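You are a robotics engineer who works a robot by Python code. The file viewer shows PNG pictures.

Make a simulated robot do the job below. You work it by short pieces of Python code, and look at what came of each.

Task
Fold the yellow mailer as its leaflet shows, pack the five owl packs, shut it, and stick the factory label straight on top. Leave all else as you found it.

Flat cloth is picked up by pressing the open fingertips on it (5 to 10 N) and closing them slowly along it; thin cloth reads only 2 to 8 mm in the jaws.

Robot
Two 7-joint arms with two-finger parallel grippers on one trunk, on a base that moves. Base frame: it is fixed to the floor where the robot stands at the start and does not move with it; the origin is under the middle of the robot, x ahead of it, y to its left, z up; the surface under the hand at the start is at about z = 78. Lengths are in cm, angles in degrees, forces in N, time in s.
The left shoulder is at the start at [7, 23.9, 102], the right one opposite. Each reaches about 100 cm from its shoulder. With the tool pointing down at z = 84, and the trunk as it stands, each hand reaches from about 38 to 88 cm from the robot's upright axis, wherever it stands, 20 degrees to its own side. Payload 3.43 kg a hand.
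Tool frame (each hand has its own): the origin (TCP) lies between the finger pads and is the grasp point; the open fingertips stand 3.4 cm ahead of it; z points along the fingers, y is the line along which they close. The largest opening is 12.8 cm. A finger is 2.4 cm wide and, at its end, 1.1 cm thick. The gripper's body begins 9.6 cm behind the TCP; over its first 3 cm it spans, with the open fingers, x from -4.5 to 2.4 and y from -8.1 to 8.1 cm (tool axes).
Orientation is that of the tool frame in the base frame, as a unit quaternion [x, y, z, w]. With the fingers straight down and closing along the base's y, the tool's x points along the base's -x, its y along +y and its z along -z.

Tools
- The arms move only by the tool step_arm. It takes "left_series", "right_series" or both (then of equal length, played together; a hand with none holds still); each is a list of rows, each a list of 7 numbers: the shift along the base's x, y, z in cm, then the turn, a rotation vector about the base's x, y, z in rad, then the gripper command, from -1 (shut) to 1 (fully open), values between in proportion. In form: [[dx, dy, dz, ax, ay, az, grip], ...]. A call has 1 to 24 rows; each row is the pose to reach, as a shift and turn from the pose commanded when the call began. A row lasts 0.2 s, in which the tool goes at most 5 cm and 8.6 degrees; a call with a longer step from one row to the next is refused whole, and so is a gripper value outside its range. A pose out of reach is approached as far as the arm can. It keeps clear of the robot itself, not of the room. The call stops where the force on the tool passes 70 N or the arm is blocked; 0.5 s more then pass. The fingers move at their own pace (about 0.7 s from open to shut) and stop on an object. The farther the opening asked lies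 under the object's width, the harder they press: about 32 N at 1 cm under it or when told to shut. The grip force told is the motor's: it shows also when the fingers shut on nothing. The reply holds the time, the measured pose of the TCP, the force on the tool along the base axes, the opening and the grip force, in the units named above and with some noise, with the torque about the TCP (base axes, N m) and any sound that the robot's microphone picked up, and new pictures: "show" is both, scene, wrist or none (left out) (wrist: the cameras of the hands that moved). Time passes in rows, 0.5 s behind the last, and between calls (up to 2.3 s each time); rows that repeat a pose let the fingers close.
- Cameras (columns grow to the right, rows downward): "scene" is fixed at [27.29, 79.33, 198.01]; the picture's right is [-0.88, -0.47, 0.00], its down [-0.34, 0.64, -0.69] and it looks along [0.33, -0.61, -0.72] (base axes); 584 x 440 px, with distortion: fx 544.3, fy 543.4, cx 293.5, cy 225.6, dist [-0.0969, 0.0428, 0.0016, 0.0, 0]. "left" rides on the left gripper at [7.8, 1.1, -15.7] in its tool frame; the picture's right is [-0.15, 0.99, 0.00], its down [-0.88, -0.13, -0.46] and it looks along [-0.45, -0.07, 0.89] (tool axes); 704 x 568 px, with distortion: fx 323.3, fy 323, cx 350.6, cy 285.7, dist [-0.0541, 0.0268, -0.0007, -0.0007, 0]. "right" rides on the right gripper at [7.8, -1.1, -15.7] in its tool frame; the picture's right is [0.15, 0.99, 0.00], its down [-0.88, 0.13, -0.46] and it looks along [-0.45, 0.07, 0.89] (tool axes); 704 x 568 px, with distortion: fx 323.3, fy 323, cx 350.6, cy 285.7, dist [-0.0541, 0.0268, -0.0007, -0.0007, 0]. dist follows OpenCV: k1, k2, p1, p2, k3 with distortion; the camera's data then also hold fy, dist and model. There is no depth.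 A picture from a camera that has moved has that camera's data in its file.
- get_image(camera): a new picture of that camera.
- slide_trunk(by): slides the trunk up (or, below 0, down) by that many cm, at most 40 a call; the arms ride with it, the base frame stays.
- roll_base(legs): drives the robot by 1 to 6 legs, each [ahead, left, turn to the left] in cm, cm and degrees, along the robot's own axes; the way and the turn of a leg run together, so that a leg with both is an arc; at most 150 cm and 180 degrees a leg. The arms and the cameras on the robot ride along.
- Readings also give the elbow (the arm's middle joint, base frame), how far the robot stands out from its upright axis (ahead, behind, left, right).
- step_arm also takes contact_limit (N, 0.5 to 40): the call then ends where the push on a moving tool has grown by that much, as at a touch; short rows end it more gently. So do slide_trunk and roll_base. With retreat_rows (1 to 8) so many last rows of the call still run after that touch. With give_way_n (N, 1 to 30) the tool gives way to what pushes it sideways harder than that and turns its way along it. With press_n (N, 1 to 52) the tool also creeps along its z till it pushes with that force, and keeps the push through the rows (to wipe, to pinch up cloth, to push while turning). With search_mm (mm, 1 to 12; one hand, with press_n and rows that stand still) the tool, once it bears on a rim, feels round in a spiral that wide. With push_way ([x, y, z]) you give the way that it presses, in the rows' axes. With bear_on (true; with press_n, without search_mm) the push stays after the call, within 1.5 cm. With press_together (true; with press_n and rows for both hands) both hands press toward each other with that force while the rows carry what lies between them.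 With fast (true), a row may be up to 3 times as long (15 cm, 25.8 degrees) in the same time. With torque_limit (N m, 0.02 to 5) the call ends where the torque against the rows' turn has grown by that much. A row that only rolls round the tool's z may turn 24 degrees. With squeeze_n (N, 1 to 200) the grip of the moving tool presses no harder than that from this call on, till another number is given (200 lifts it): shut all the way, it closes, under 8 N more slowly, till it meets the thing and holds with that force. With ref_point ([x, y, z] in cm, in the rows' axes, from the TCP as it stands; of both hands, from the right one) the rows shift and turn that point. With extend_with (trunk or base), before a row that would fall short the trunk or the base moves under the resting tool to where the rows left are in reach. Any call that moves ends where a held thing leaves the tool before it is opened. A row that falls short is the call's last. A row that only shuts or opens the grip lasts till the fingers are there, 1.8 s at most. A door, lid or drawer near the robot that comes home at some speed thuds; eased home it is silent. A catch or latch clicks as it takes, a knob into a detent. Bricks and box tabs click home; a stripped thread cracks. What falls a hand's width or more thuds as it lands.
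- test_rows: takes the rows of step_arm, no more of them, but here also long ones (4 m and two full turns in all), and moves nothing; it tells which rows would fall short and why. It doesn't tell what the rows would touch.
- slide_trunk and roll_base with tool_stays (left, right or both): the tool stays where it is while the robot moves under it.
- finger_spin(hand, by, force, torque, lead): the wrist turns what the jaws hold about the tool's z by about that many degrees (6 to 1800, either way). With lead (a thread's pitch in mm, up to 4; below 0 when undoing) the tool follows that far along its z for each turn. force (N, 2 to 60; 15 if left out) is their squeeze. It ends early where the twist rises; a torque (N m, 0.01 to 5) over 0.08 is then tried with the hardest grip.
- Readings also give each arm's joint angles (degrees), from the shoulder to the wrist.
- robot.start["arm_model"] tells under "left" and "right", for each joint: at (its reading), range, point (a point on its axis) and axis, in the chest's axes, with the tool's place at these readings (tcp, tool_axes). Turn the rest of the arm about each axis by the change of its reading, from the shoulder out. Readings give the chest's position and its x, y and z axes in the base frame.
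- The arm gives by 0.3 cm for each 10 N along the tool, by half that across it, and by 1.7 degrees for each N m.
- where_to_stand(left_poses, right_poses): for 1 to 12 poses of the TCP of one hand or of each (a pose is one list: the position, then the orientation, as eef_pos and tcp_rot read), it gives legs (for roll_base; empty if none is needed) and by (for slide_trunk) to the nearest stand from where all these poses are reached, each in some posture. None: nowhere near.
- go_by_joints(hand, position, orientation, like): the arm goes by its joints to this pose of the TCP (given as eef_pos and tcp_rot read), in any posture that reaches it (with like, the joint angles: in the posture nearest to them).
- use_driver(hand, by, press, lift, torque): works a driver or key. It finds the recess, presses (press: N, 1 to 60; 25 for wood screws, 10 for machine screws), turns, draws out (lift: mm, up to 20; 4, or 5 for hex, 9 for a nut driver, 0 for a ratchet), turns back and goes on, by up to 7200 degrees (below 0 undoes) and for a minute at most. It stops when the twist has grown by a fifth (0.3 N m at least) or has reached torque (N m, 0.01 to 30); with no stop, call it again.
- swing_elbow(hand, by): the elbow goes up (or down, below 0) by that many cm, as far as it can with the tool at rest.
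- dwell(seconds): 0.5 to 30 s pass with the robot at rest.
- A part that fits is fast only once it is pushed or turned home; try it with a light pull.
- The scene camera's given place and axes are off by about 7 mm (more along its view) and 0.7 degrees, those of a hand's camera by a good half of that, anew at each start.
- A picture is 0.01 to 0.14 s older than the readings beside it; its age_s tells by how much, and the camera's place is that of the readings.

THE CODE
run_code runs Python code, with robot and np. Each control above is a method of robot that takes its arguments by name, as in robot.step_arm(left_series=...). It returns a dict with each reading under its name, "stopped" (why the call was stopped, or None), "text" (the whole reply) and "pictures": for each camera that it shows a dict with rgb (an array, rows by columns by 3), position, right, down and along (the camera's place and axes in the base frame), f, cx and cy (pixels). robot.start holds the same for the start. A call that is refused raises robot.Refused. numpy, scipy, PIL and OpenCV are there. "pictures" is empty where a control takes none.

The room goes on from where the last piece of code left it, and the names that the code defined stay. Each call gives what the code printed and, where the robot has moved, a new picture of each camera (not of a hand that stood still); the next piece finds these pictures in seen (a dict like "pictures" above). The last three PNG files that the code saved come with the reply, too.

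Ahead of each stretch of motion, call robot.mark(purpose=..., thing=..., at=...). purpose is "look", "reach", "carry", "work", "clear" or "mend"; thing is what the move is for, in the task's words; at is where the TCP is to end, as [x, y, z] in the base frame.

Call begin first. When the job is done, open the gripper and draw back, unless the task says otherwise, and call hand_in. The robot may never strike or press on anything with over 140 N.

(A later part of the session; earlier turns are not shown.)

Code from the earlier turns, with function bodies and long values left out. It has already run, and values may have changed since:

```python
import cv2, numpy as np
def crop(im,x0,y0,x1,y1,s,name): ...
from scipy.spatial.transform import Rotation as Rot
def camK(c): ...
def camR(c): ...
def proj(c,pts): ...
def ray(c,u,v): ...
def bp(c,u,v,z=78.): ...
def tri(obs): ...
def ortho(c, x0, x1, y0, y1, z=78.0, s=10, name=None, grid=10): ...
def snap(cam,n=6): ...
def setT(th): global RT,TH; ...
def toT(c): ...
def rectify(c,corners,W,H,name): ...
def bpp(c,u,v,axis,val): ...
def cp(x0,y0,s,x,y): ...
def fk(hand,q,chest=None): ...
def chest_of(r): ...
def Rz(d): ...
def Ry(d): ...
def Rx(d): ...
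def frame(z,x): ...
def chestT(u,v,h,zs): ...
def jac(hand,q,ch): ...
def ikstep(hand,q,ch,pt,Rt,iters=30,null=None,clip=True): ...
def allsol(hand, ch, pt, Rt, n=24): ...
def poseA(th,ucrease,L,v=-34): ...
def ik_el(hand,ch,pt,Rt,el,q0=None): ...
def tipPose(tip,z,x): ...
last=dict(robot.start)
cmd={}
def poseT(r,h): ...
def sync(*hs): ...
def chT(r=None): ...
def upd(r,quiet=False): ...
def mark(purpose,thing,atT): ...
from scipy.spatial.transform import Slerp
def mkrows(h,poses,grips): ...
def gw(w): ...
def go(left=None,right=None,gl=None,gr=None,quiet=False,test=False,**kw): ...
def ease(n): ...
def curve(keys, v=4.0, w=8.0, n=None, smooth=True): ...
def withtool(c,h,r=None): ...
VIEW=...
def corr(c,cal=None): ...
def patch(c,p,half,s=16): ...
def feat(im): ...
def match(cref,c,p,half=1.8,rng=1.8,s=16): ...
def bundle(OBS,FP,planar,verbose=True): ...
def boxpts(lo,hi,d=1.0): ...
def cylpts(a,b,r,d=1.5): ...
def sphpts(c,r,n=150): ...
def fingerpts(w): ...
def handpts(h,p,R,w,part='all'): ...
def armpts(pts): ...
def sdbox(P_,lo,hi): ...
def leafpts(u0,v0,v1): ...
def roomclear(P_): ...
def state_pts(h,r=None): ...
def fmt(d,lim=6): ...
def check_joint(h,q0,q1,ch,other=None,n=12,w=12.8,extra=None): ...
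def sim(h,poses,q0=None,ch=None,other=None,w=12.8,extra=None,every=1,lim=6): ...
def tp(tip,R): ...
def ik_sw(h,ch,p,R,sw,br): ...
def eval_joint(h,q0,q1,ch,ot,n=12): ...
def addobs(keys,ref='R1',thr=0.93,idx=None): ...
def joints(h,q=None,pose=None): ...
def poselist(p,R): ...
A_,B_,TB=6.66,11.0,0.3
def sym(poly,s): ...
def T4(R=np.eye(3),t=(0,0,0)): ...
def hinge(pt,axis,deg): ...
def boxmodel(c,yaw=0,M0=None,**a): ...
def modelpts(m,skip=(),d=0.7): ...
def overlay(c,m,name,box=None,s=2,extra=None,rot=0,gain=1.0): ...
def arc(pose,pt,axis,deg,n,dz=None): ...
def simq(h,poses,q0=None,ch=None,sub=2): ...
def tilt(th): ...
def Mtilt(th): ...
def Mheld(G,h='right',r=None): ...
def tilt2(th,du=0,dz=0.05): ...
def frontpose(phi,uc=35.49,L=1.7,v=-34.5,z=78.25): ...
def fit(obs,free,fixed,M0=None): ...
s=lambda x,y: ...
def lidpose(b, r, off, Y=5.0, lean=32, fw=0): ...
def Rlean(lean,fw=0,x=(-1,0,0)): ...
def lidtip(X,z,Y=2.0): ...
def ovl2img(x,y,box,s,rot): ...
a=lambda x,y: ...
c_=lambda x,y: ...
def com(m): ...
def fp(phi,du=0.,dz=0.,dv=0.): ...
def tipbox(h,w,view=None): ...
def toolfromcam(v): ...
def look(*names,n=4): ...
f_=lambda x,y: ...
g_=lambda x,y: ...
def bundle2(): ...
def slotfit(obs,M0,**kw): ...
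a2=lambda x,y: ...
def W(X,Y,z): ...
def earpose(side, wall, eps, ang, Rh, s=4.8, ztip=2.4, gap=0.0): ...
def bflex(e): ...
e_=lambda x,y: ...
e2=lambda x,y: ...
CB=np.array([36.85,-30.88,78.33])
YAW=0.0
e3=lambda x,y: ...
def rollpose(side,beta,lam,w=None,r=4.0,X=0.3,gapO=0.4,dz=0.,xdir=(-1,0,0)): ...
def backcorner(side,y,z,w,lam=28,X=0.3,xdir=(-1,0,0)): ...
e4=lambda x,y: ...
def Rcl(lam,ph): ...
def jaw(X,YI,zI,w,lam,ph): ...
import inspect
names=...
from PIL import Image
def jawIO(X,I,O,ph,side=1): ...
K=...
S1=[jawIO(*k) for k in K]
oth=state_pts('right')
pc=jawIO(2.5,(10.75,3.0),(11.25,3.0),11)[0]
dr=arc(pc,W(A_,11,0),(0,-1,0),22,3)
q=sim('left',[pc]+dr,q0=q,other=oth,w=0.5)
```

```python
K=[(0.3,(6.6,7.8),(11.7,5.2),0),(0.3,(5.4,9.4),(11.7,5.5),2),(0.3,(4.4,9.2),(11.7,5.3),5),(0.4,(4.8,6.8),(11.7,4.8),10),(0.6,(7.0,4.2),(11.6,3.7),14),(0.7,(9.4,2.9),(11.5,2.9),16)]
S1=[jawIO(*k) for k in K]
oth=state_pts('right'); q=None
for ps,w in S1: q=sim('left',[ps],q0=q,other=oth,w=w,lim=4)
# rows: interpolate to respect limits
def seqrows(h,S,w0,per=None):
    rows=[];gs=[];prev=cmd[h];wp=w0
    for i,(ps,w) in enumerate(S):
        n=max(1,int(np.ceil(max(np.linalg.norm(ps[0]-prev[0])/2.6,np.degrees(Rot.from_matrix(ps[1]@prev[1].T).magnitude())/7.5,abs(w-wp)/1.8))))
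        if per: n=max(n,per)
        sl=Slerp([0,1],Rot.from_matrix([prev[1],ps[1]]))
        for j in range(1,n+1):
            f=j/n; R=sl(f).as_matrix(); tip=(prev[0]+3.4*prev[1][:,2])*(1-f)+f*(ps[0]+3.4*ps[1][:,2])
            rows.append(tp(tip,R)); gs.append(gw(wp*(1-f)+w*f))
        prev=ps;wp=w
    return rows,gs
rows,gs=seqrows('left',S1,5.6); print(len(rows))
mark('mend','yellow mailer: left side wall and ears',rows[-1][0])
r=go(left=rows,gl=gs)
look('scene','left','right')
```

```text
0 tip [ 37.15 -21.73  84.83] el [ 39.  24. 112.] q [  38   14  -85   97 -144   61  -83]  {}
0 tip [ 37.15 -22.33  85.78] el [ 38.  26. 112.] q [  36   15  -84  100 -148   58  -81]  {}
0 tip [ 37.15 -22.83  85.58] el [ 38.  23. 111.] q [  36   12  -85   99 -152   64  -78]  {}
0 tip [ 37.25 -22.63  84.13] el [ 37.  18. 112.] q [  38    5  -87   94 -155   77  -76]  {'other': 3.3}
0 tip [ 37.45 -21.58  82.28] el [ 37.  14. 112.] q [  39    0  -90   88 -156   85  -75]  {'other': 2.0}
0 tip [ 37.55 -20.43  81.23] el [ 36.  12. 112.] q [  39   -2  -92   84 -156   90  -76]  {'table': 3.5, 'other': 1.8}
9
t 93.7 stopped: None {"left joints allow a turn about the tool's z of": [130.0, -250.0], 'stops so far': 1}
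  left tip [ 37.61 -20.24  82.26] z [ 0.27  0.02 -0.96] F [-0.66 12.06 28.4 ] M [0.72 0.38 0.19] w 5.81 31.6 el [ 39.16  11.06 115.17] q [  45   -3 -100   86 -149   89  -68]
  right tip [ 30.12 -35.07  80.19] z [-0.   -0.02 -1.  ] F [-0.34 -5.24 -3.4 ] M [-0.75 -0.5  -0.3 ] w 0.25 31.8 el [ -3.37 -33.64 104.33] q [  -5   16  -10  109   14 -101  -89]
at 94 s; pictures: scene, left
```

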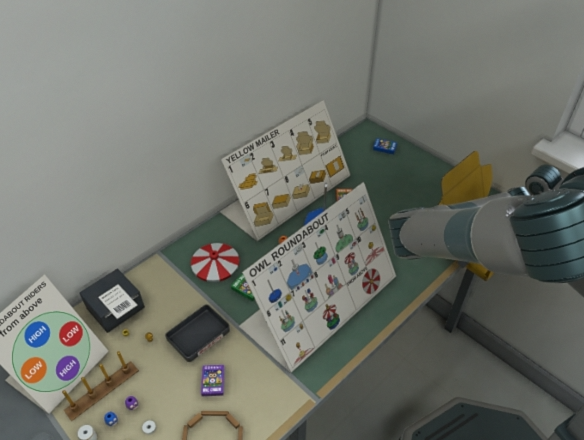

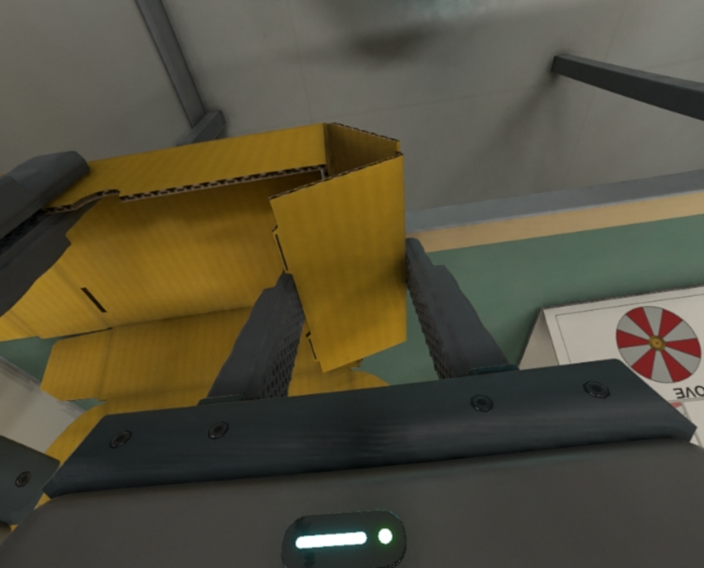

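```python
crop(VIEW['left']['rgb'],230,100,480,400,4,'/tmp/a.png')
m=boxmodel(CB+[0,-0.4,0],0,f=91,b=66,efL=88,ebL=75,oL=70,sL=70,iL=60)
overlay(VIEW['left'],m,'/tmp/b.png',box=(0,80,520,420),s=2.5.__int__() )
crop(VIEW['right']['rgb'],0,0,704,400,2,'/tmp/c.png')
```

```text
at 94 s; pictures: a.png, b.png, c.png
```

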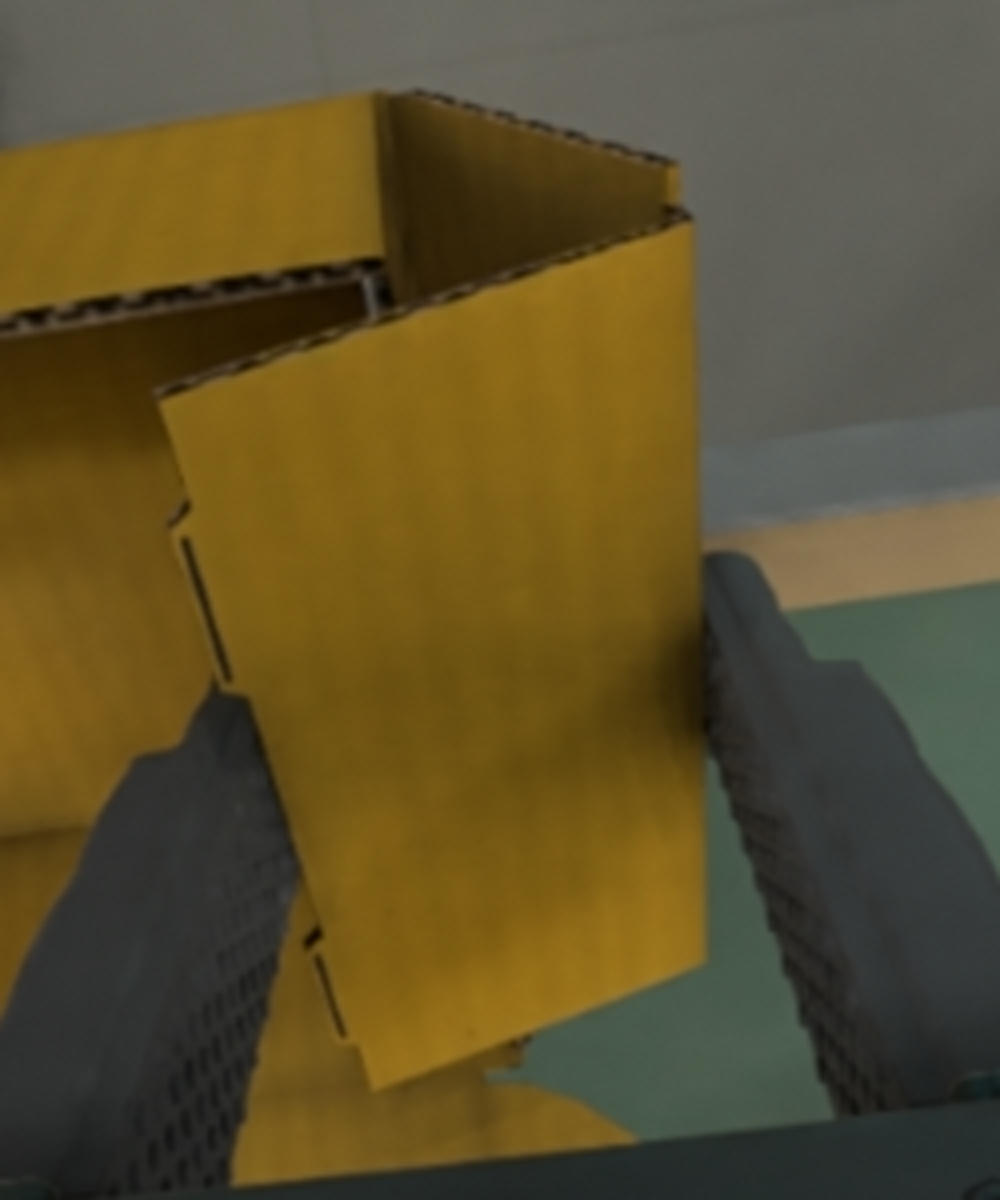

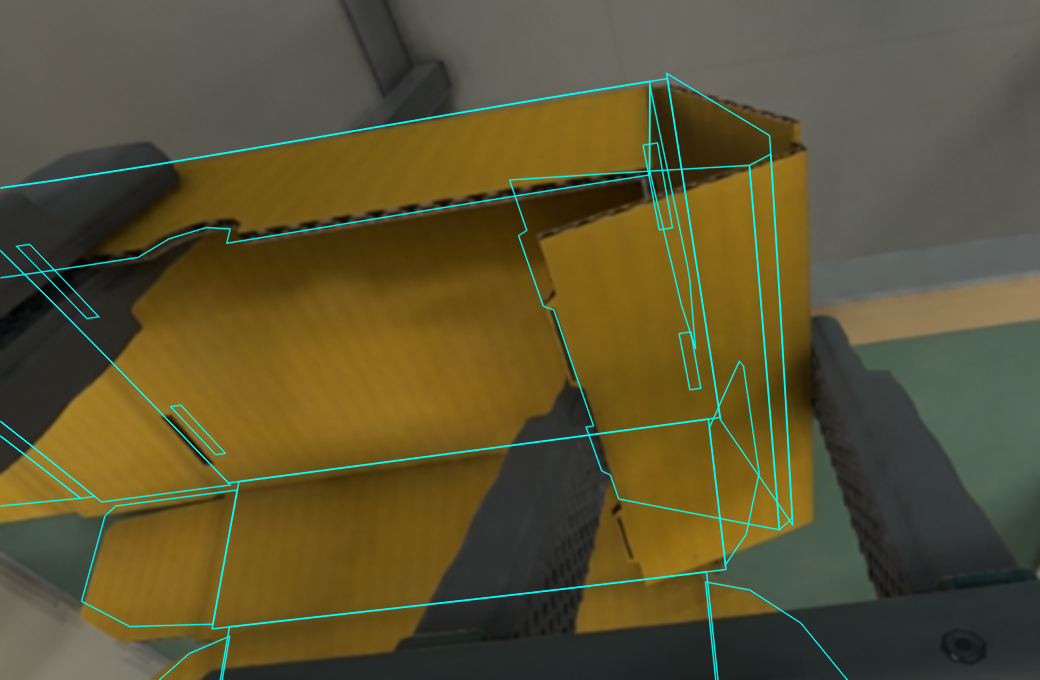

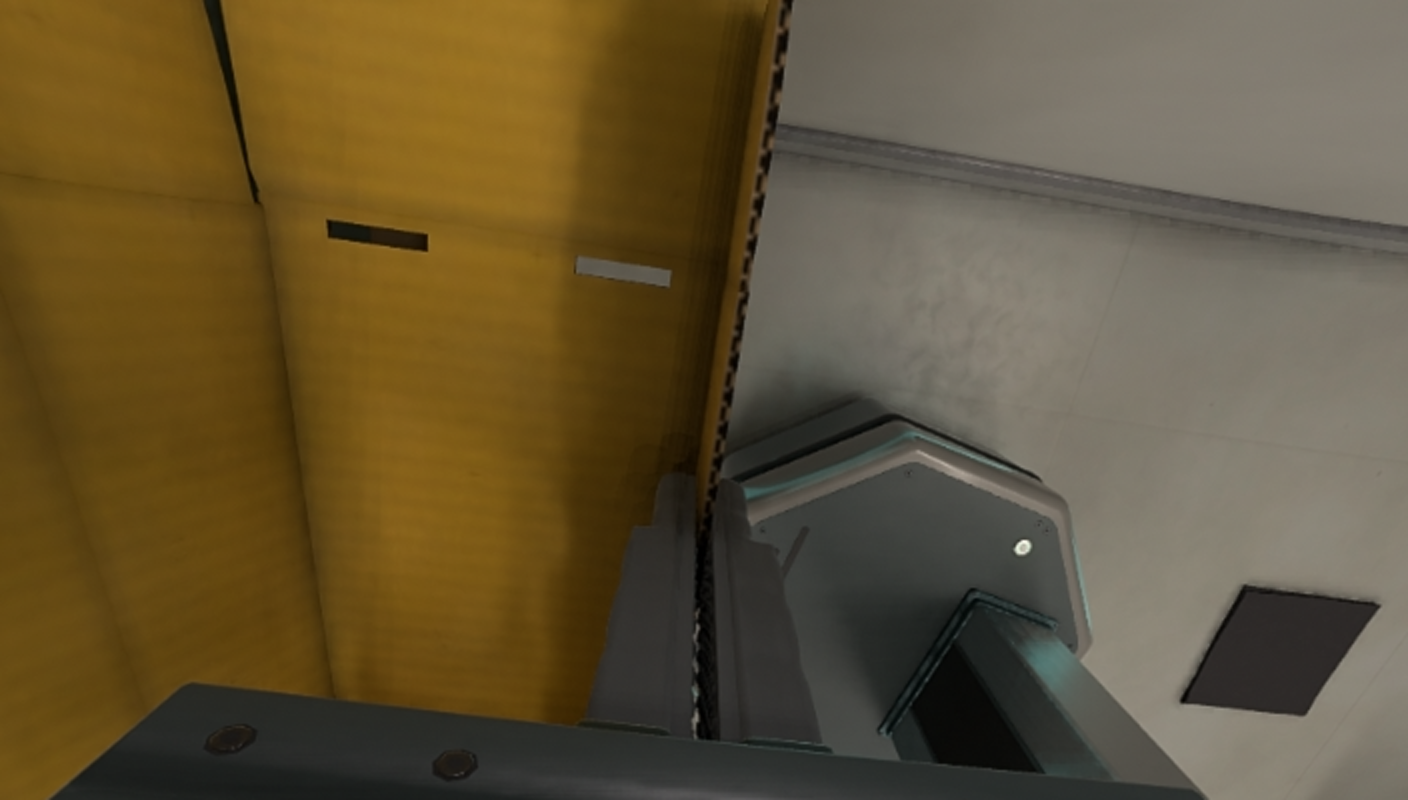

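```python
c4=lambda x,y: cp(230,100,4,x,y)
m0=boxmodel(CB,0)
print(m0['oL']-CB,m0['iL']-CB)
obs=[('left','oL',3,c4(668,166)),('left','oL',0,c4(400,96)),('left','iL',0,c4(680,212)),('left','iL',11,c4(158,393)),('left','iL',2,c4(372,1088)),('left','front',2,c4(368,280))]
m,d=fit(obs,dict(u=36.85,v=-31.2,oL=60,sL=70,iL=40),dict(f=91,b=66,efL=88,ebL=75,yaw=0))
overlay(VIEW['left'],m,'/tmp/b.png',box=(0,80,520,420),s=2)
for k in ('oL','sL','iL'): print(k,m[k][[0,-1]]-[d['u'],d['v'],78.33])
p,R=poseT(last,'left'); w=last['left_gripper_width']; c=R[:,1]*np.sign(R[1,1])
print('I',p+3.4*R[:,2]-c*w/2-[d['u'],d['v'],78.33],'O',p+3.4*R[:,2]+c*w/2-[d['u'],d['v'],78.33])
```

```text
[[-6.8 11.   0. ]
 [ 6.8 11.   0. ]
 [ 6.8 17.2  0. ]
 [-6.8 17.2  0. ]] [[-6.4  17.87  0.  ]
 [ 6.4  17.87  0.  ]
 [ 6.1  23.87  0.  ]
 [ 4.75 23.87  0.  ]
 [ 4.6  24.17  0.  ]
 [ 2.4  24.17  0.  ]
 [ 2.3  23.87  0.  ]
 [-2.3  23.87  0.  ]
 [-2.4  24.17  0.  ]
 [-4.6  24.17  0.  ]
 [-4.75 23.87  0.  ]
 [-6.1  23.87  0.  ]]
{'u': 36.87, 'v': -31.5, 'oL': 60.94, 'sL': 24.47, 'iL': 78.57} res [ 1.9  1.  -0.6 -6.5  3.1  4.2 -2.4  3.8  0.9 -2.9 -2.4 -1.4]
oL [[-6.8  11.    0.  ]
 [-6.8  14.01  5.42]]
sL [[-6.4  14.01  5.42]
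 [-6.4  14.07  6.09]]
iL [[-6.4  14.07  6.09]
 [-6.1   8.3   7.74]]
I [0.77 8.35 3.88] O [ 0.71 14.16  3.99]
at 94 s; pictures: b.png
```

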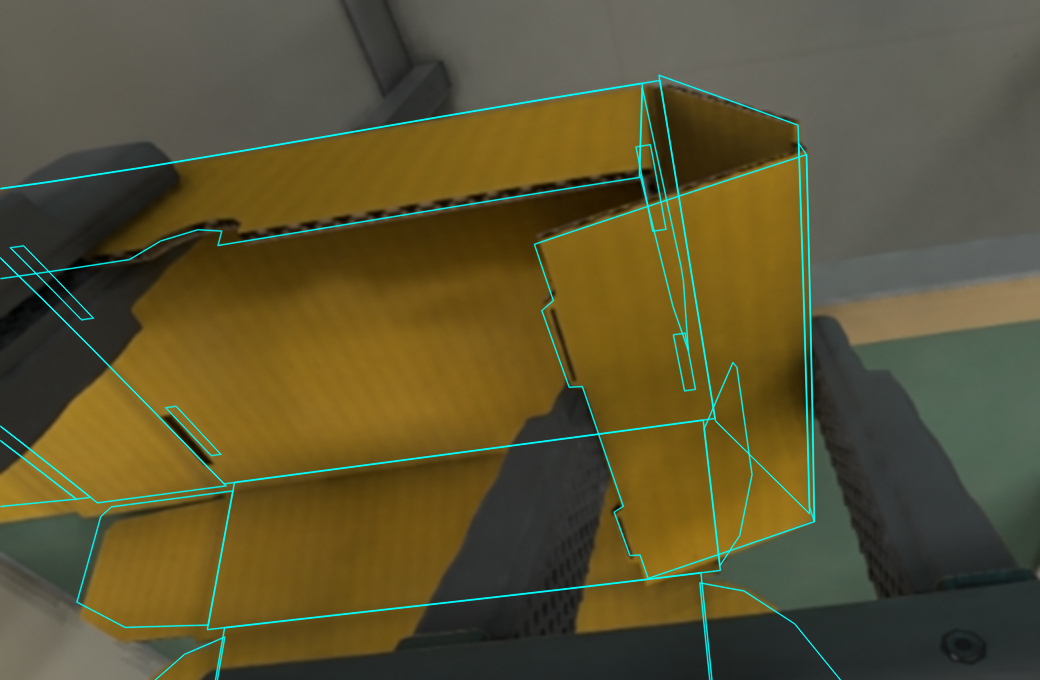

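```python
ps,w=jawIO(0.7,(7.2,3.0),(14.5,3.0),16)
mark('mend','yellow mailer: left side wall and ears',ps[0])
pnow=poseT(last,'left')
mid=((pnow[0]+ps[0])/2+[0,0,0.3],ps[1])
r=go(left=[(pnow[0],ps[1]),mid,ps],gl=gw(w))
look('scene','left','right')
crop(VIEW['left']['rgb'],200,80,520,420,3,'/tmp/a.png')
```

```text
t 95.4 stopped: None {"left joints allow a turn about the tool's z of": [140.0, -250.0], 'stops so far': 1}
  left tip [ 37.67 -20.17  81.2 ] z [ 0.28  0.   -0.96] F [0.42 0.66 0.9 ] M [ 0.06 -0.01  0.  ] w 7.32 0.1 el [ 39.36  11.76 114.65] q [  45   -2 -101   86 -150   87  -68]
  right tip [ 30.29 -34.7   80.18] z [-0.01  0.01 -1.  ] F [-0.68 -1.16  1.3 ] M [ 0.23 -0.17 -0.06] w 0.25 31.4 el [ -3.21 -33.94 104.  ] q [  -5   16  -10  109   16 -102  -90]
at 95 s; pictures: scene, left, a.png
```

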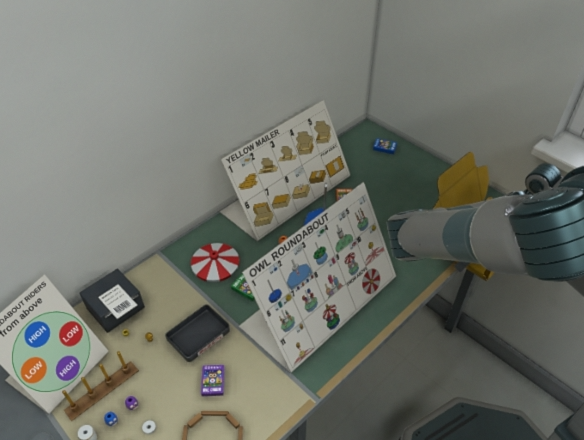

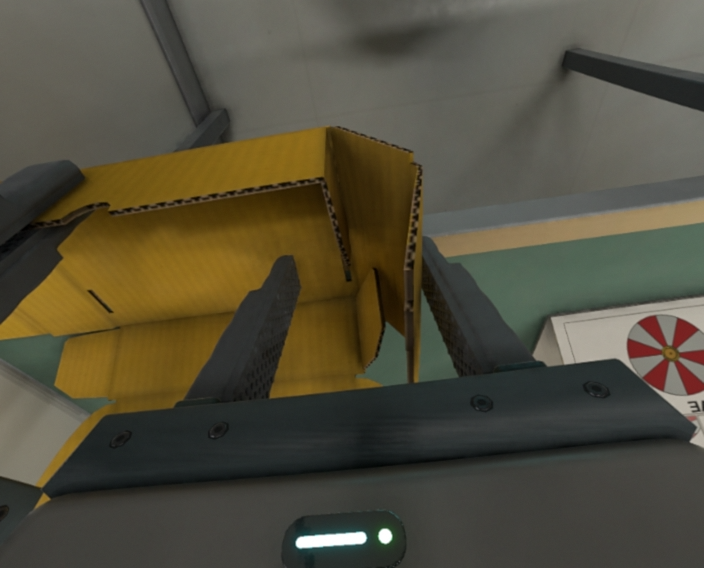

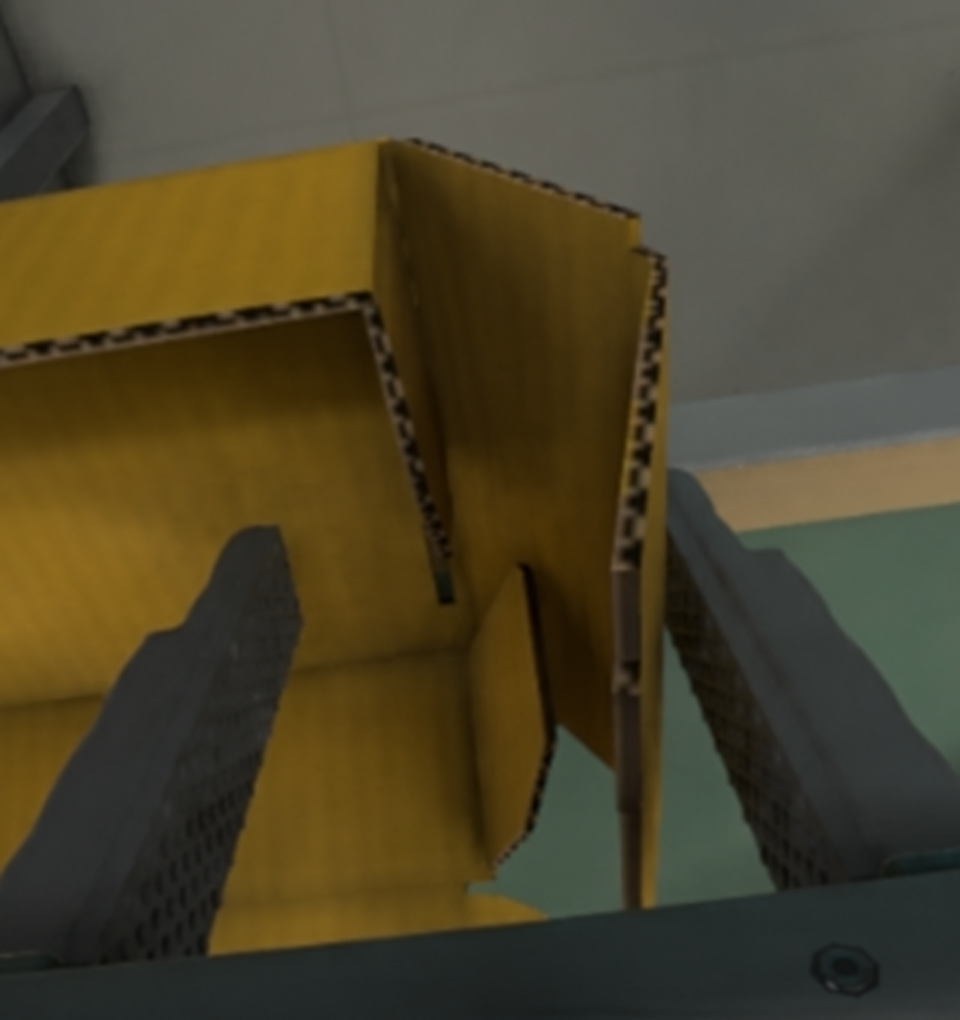

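```python
c3=lambda x,y: cp(200,80,3,x,y)
print(m0['efL']-CB,m0['ebL']-CB)
obs=[('left','oL',3,c3(632,218)),('left','oL',0,c3(398,143)),('left','front',2,c3(365,312)),('left','base',2,c3(470,650)),('left','back',2,c3(465,884)),('left','iL',0,c3(648,252))]
m,d=fit(obs,dict(u=36.85,v=-30.9,oL=60,sL=20,b=66,f=91),dict(efL=88,ebL=66,yaw=0,iL=30))
overlay(VIEW['left'],m,'/tmp/b.png',box=(200,80,520,420),s=3,gain=1.4)
overlay(VIEW['right'],m,'/tmp/c.png',box=(0,0,500,400),s=2,gain=1.4)
overlay(VIEW['scene'],m,'/tmp/a.png',box=(400,120,540,300),s=5,gain=1.2)
```

```text
[[ -7.05  10.5    0.  ]
 [ -7.05  16.3    0.  ]
 [ -7.45  16.7    0.  ]
 [-11.15  16.7    0.  ]
 [-12.45  14.2    0.  ]
 [-12.75  10.5    0.  ]] [[ 7.05 10.5   0.  ]
 [ 7.05 16.3   0.  ]
 [ 7.45 16.7   0.  ]
 [11.15 16.7   0.  ]
 [12.45 14.2   0.  ]
 [12.75 10.5   0.  ]]
{'u': 37.09, 'v': -31.34, 'oL': 55.87, 'sL': 24.31, 'b': 75.98, 'f': 91.42} res [ 0.1 -1.3 -2.6 -1.6 -3.6  0.8  3.4  0.9  5.8 -1.9  0.6  2.6]
at 95 s; pictures: b.png, c.png, a.png
```

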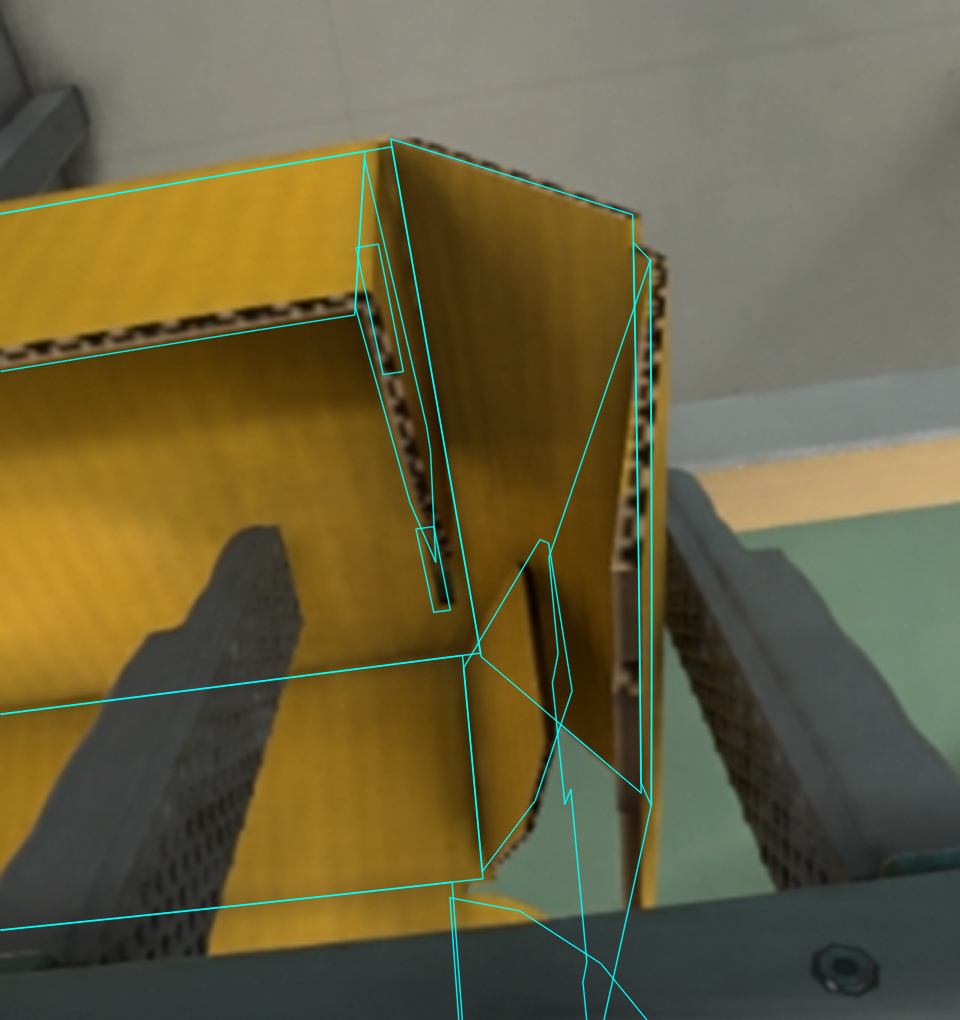

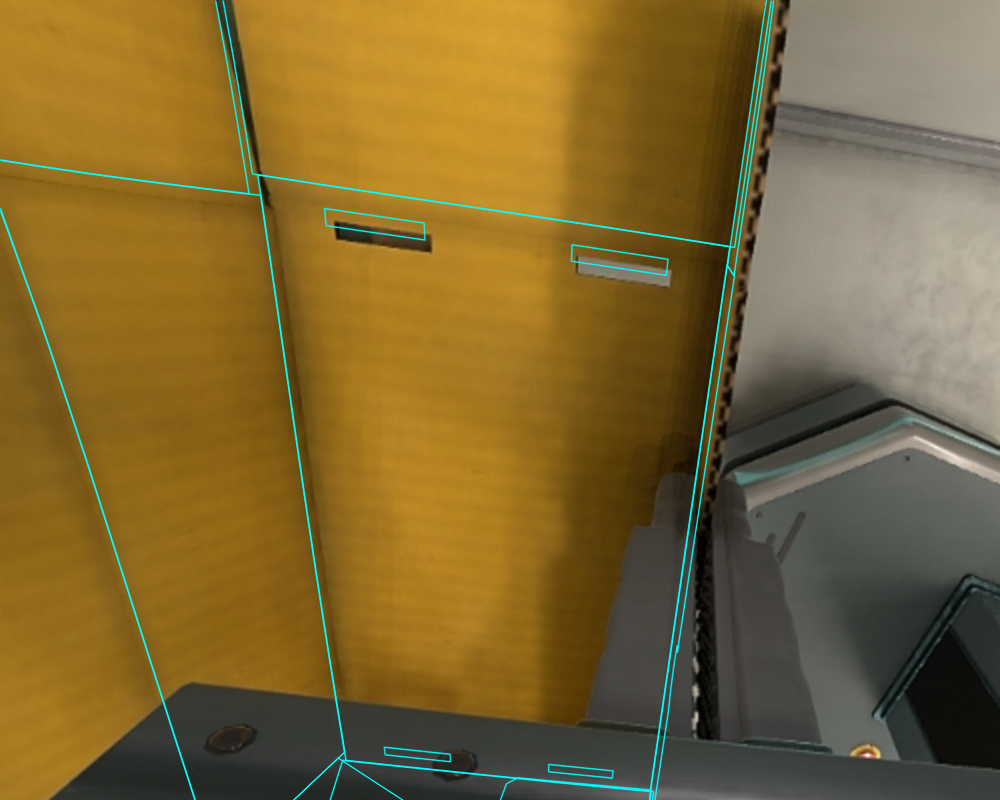

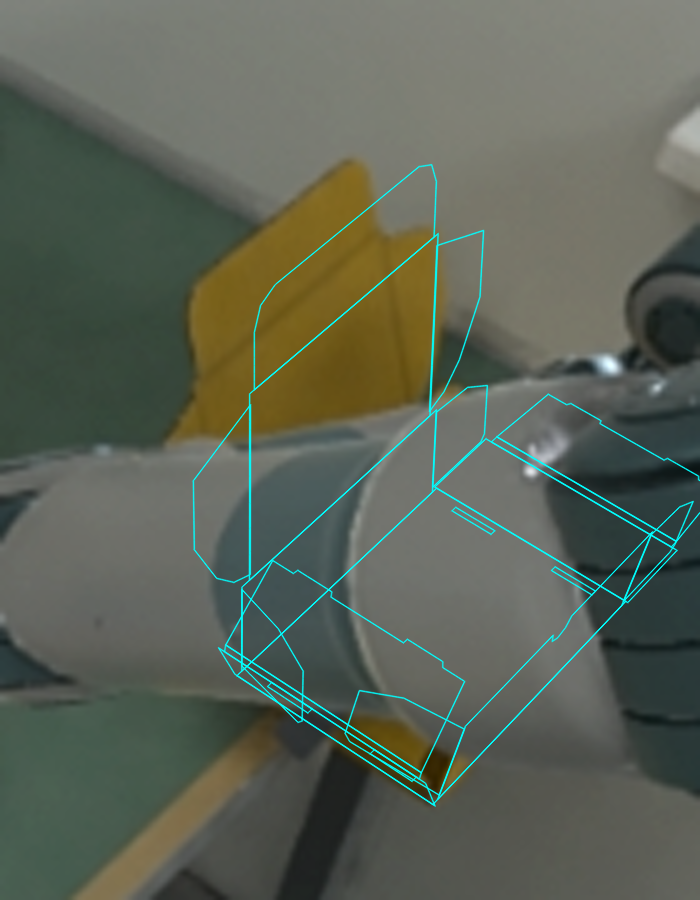

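```python
cs=lambda x,y: cp(400,120,5,x,y); cr=lambda x,y: cp(0,0,2,x,y)
print(m0['slotR3.52']-CB,m0['lid']-CB,m0['base']-CB,m0['back']-CB)
obs=[('left','oL',3,c3(632,218)),('left','oL',0,c3(398,143)),('left','front',2,c3(365,312)),('left','back',1,c3(468,652)),('left','back',2,c3(486,884)),('left','iL',0,c3(648,252)),
('left','slotL3.52',1,c3(438,603)),
('right','slotR3.52',2,cr(334,221)),('right','slotR3.52',3,cr(431,235)),('right','slotR-3.52',2,cr(577,257)),('right','slotR-3.52',3,cr(671,271)),
('scene','lid',3,cs(388,235)),('scene','lid',2,cs(196,378)),
('left','ebL',2,c3(523,572)),('left','ebL',3,c3(546,735)),('left','ebL',4,c3(524,828)),('left','iL',11,c3(616,572))]
m,d=fit(obs,dict(u=36.85,v=-30.9,yaw=0,oL=60,sL=20,b=66,f=91,ebL=66,iL=20),dict(efL=88,l=-4))
overlay(VIEW['left'],m,'/tmp/b.png',box=(200,80,520,420),s=3,gain=1.4)
overlay(VIEW['right'],m,'/tmp/c.png',box=(0,0,500,400),s=2,gain=1.4)
overlay(VIEW['scene'],m,'/tmp/a.png',box=(400,120,540,300),s=5,gain=1.2)
```

```text
[[  2.12  -9.97   0.  ]
 [  4.92  -9.97   0.  ]
 [  4.92 -10.41   0.  ]
 [  2.12 -10.41   0.  ]] [[12.93 -9.75  0.  ]
 [12.93  9.75  0.  ]
 [25.87  9.75  0.  ]
 [25.87 -9.75  0.  ]] [[ -6.66 -11.     0.  ]
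 [  6.66 -11.     0.  ]
 [  6.66  11.     0.  ]
 [ -6.66  11.     0.  ]] [[  6.66 -10.5    0.  ]
 [  6.66  10.5    0.  ]
 [ 12.93  10.5    0.  ]
 [ 12.93 -10.5    0.  ]]
{'u': 36.95, 'v': -31.12, 'yaw': -0.29, 'oL': 59.09, 'sL': 21.26, 'b': 68.2, 'f': 92.01, 'ebL': 74.17, 'iL': 23.35} res [-0.2 -0.9  1.6 -3.8  2.3 -0.5  0.1  0.   2.  -0.1  0.3  3.2  0.7  1.8 -1.3 -2.3 -0.2 -1.8  0.3 -1.6  0.9 -1.2 -0.5 -2.1 -0.3  0.6  0.1 -0.8 -0.2 -0.2  0.1
  0.4  0.  -1. ]
at 95 s; pictures: b.png, c.png, a.png
```

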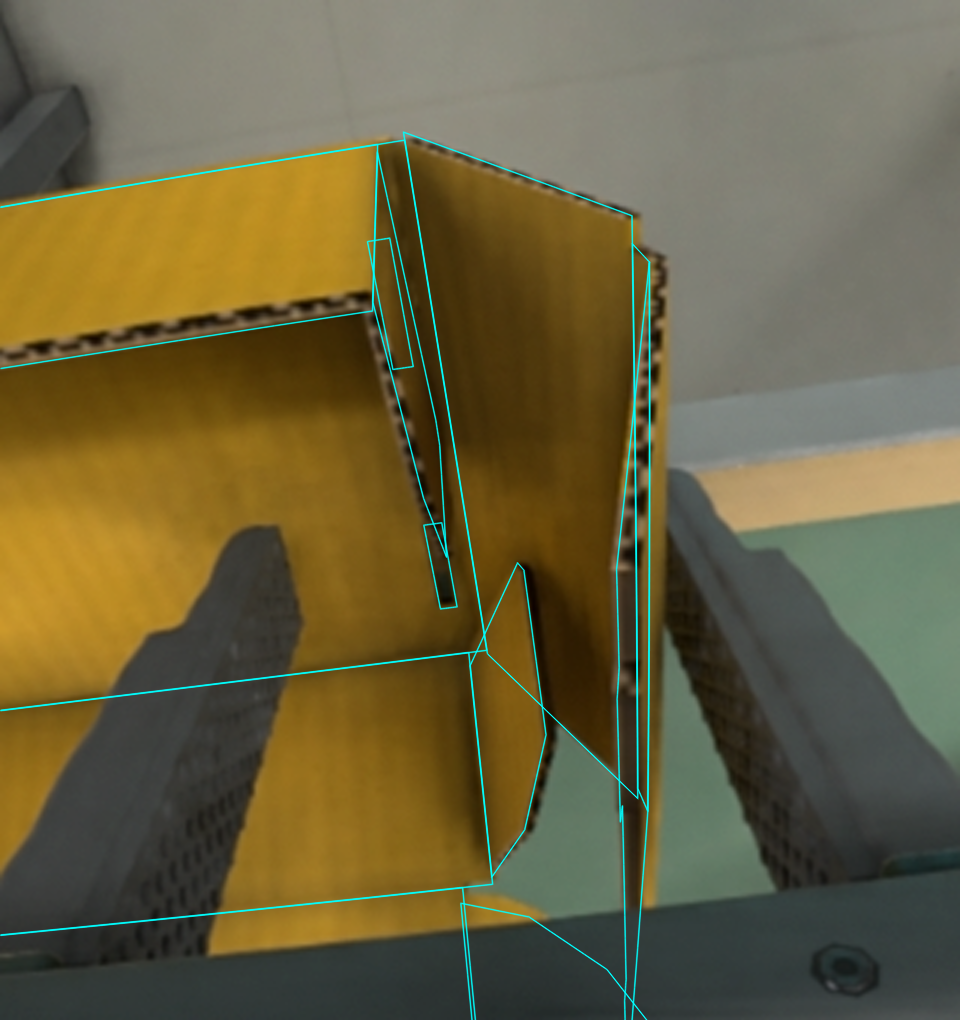

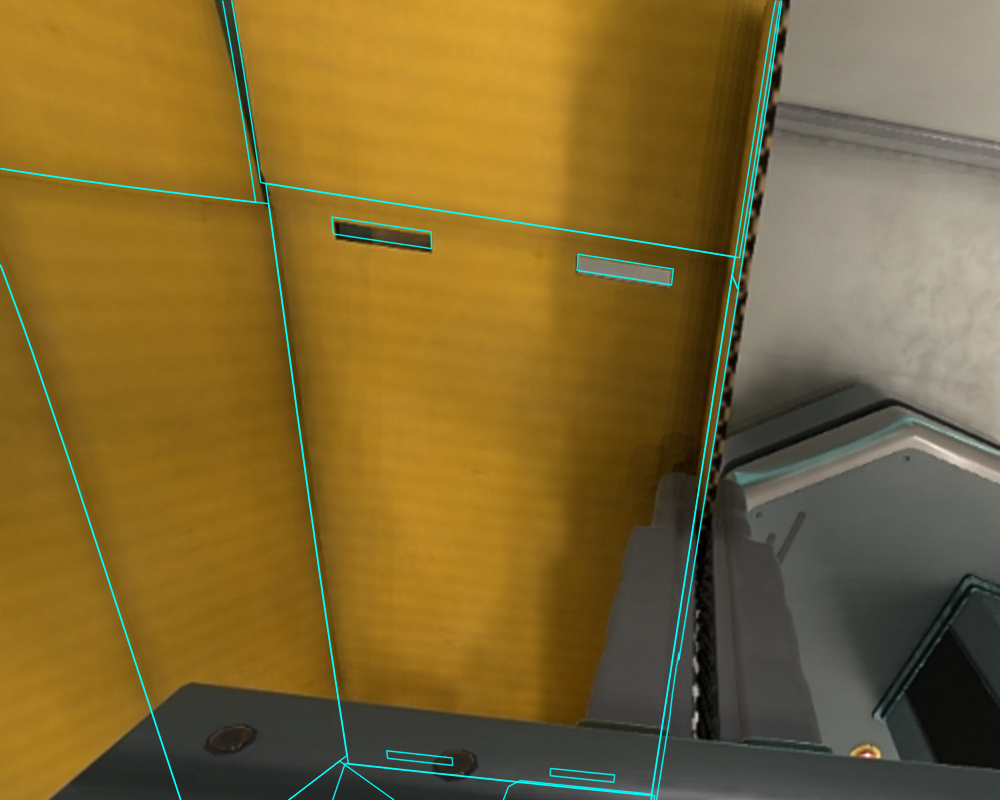

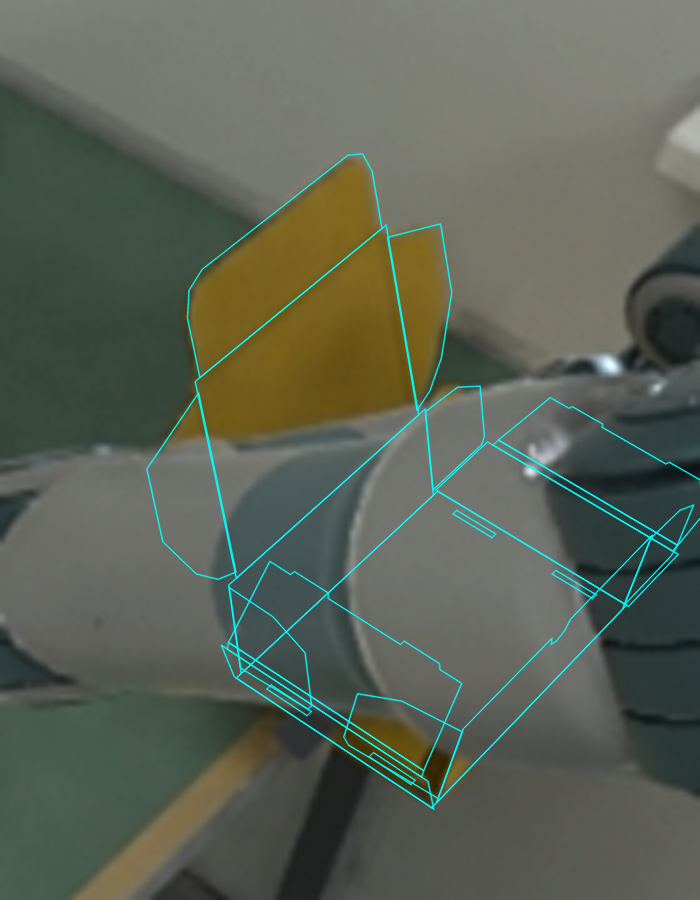

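```python
CB=np.array([36.95,-31.08,78.33]); YAW=-0.2
K=[(0.75,(8.9,2.7),(14.0,2.7),16),(0.8,(10.0,2.7),(13.3,2.7),17),(0.8,(10.2,2.8),(12.4,2.8),18),(0.8,(10.2,2.85),(11.6,2.85),18)]
S=[jawIO(*k) for k in K]
q=None; oth=state_pts('right')
for ps,w in S: q=sim('left',[ps],q0=q,other=oth,w=w,lim=3)
rows=[s[0] for s in S]; gs=[gw(s[1]) for s in S]
mark('work','yellow mailer: left side wall up against the ears',rows[-1][0])
r=go(left=rows,gl=gs)
look('scene','left','right')
crop(VIEW['left']['rgb'],200,80,520,420,3,'/tmp/a.png')
```

```text
0 tip [ 37.74 -19.63  81.03] el [ 39.  12. 115.] q [  45   -2 -101   86 -150   86  -68]  {'other': 2.5}
0 tip [ 37.79 -19.43  81.03] el [ 39.  12. 115.] q [  45   -2 -101   86 -151   87  -68]  {'other': 2.8}
0 tip [ 37.79 -19.78  81.13] el [ 39.  12. 115.] q [  45   -2 -102   86 -152   87  -67]  {'other': 2.4}
0 tip [ 37.79 -20.18  81.18] el [ 39.  11. 115.] q [  45   -3 -102   85 -152   87  -67]  {'other': 2.0}
t 96.7 stopped: None {"left joints allow a turn about the tool's z of": [140.0, -250.0], 'stops so far': 1}
  left tip [ 37.93 -19.95  81.11] z [ 0.31  0.   -0.95] F [-0.27  1.17  0.  ] M [0.06 0.01 0.03] w 1.32 1.4 el [ 39.52  11.34 115.34] q [  46   -3 -103   86 -151   87  -66]
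  right tip [ 30.29 -34.72  80.17] z [-0.02  0.01 -1.  ] F [-0.7  -2.42  0.6 ] M [ 0.1  -0.16 -0.07] w 0.25 31.9 el [ -3.21 -33.94 104.  ] q [  -5   16  -10  109   16 -102  -90]
at 97 s; pictures: scene, left, a.png
```

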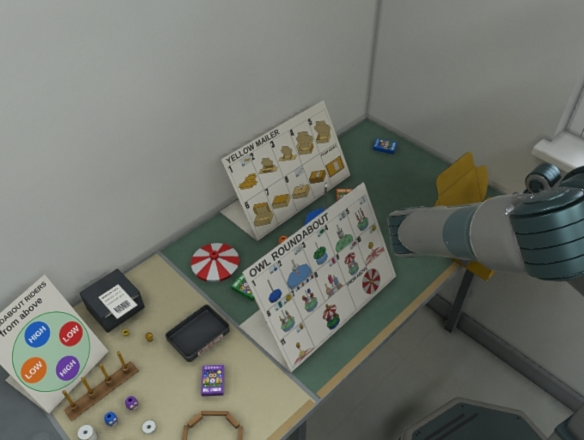

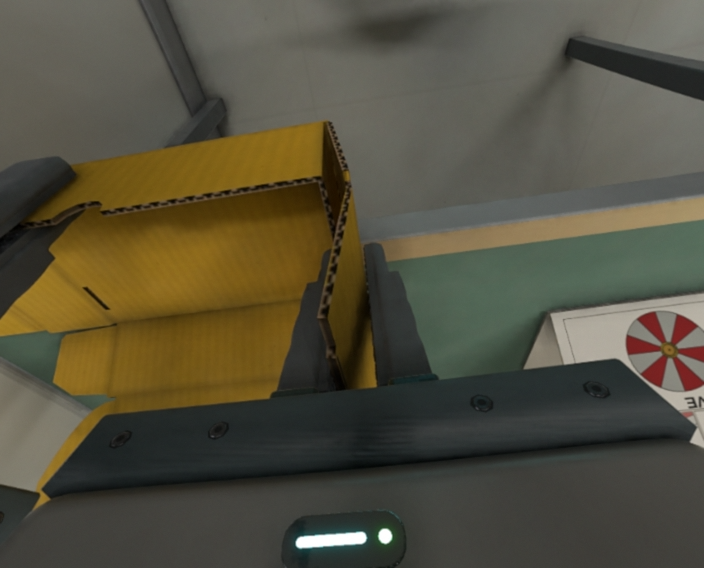

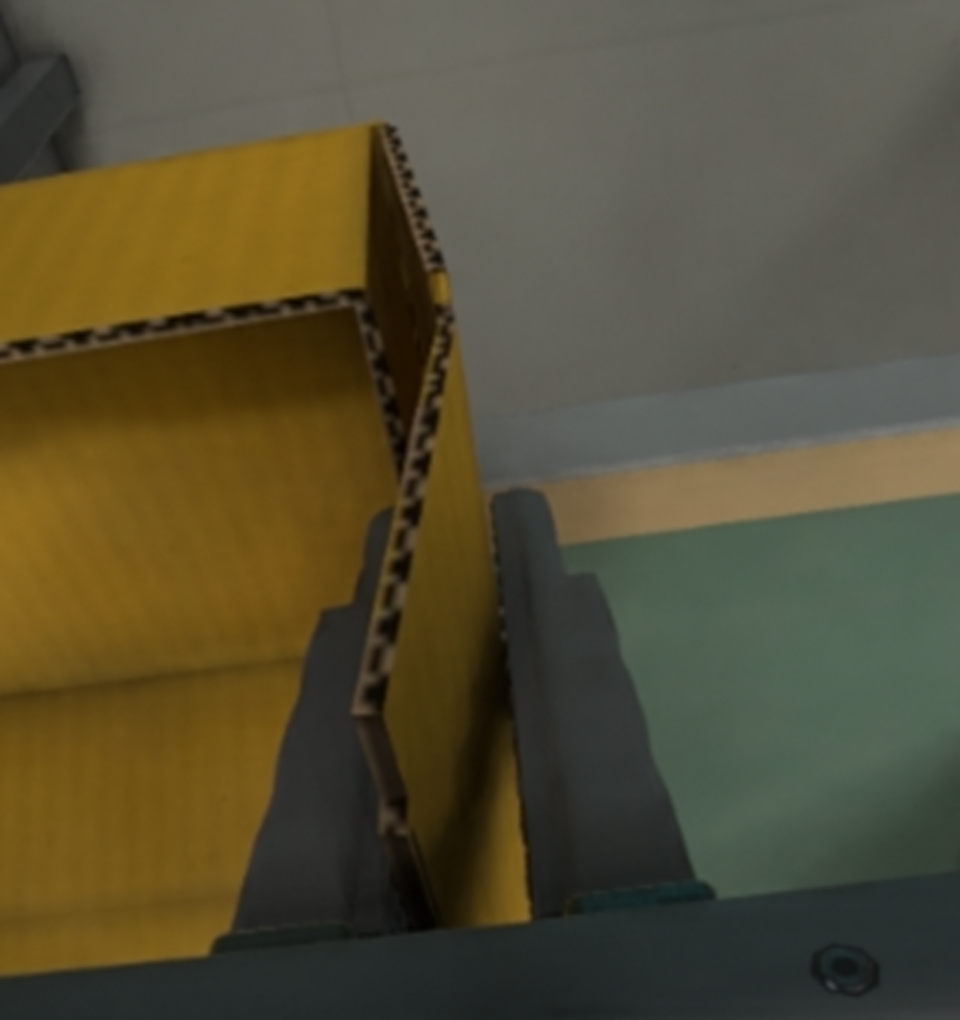

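```python
pc=jawIO(0.8,(10.7,2.85),(11.2,2.85),18)[0]
mark('work','yellow mailer: back wall upright by its left ear',pc[0])
r=go(left=[pc],gl=-1,squeeze_n=6)
ks=[(0.62,2.55,16),(0.42,2.1,13),(0.24,1.65,10),(0.1,1.25,7),(0.0,1.0,5)]
rows=[jawIO(X,(10.7,z),(11.2,z),ph)[0] for X,z,ph in ks]
print(r['left_gripper_width'],r['left_grip_force'])
if r['left_gripper_width']>0.2 and r['left_grip_force']<10:
    r=go(left=rows,gl=-1,contact_limit=25)
look('scene','left','right')
def lidfit(pix3,pix2=None,**kw):
    obs=[('scene','lid',3,pix3)]+([('scene','lid',2,pix2)] if pix2 else [])
    return fit(obs,dict(b=85),dict(u=CB[0],v=CB[1],yaw=YAW,l=-4,**kw))
m=boxmodel(CB,YAW,f=91,b=88,l=-3,efL=88,ebL=88,oL=90)
overlay(VIEW['scene'],m,'/tmp/a.png',box=(400,120,540,300),s=5,gain=1.2)
overlay(VIEW['right'],m,'/tmp/c.png',box=(0,0,500,400),s=2,gain=1.4)
overlay(VIEW['left'],m,'/tmp/b.png',box=(0,80,520,440),s=2,gain=1.4)
```

```text
t 97.4 stopped: None {"left joints allow a turn about the tool's z of": [140.0, -250.0], 'stops so far': 1}
  left tip [ 37.75 -20.32  81.06] z [ 0.31 -0.01 -0.95] F [-0.07 -4.11 -0.2 ] M [-0.08  0.01  0.07] w 0.53 10.2 el [ 39.64  10.8  115.23] q [  46   -3 -103   86 -151   87  -65]
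  right tip [ 30.42 -34.6   80.33] z [-0.02  0.01 -1.  ] F [-0.86  3.4   1.3 ] M [ 0.06 -0.1   0.01] w 0.25 31.8 el [ -3.5  -34.08 104.36] q [  -5   16  -10  109   16 -102  -90]
0.53 10.2
at 97 s; pictures: scene, left, a.png, c.png, b.png
```

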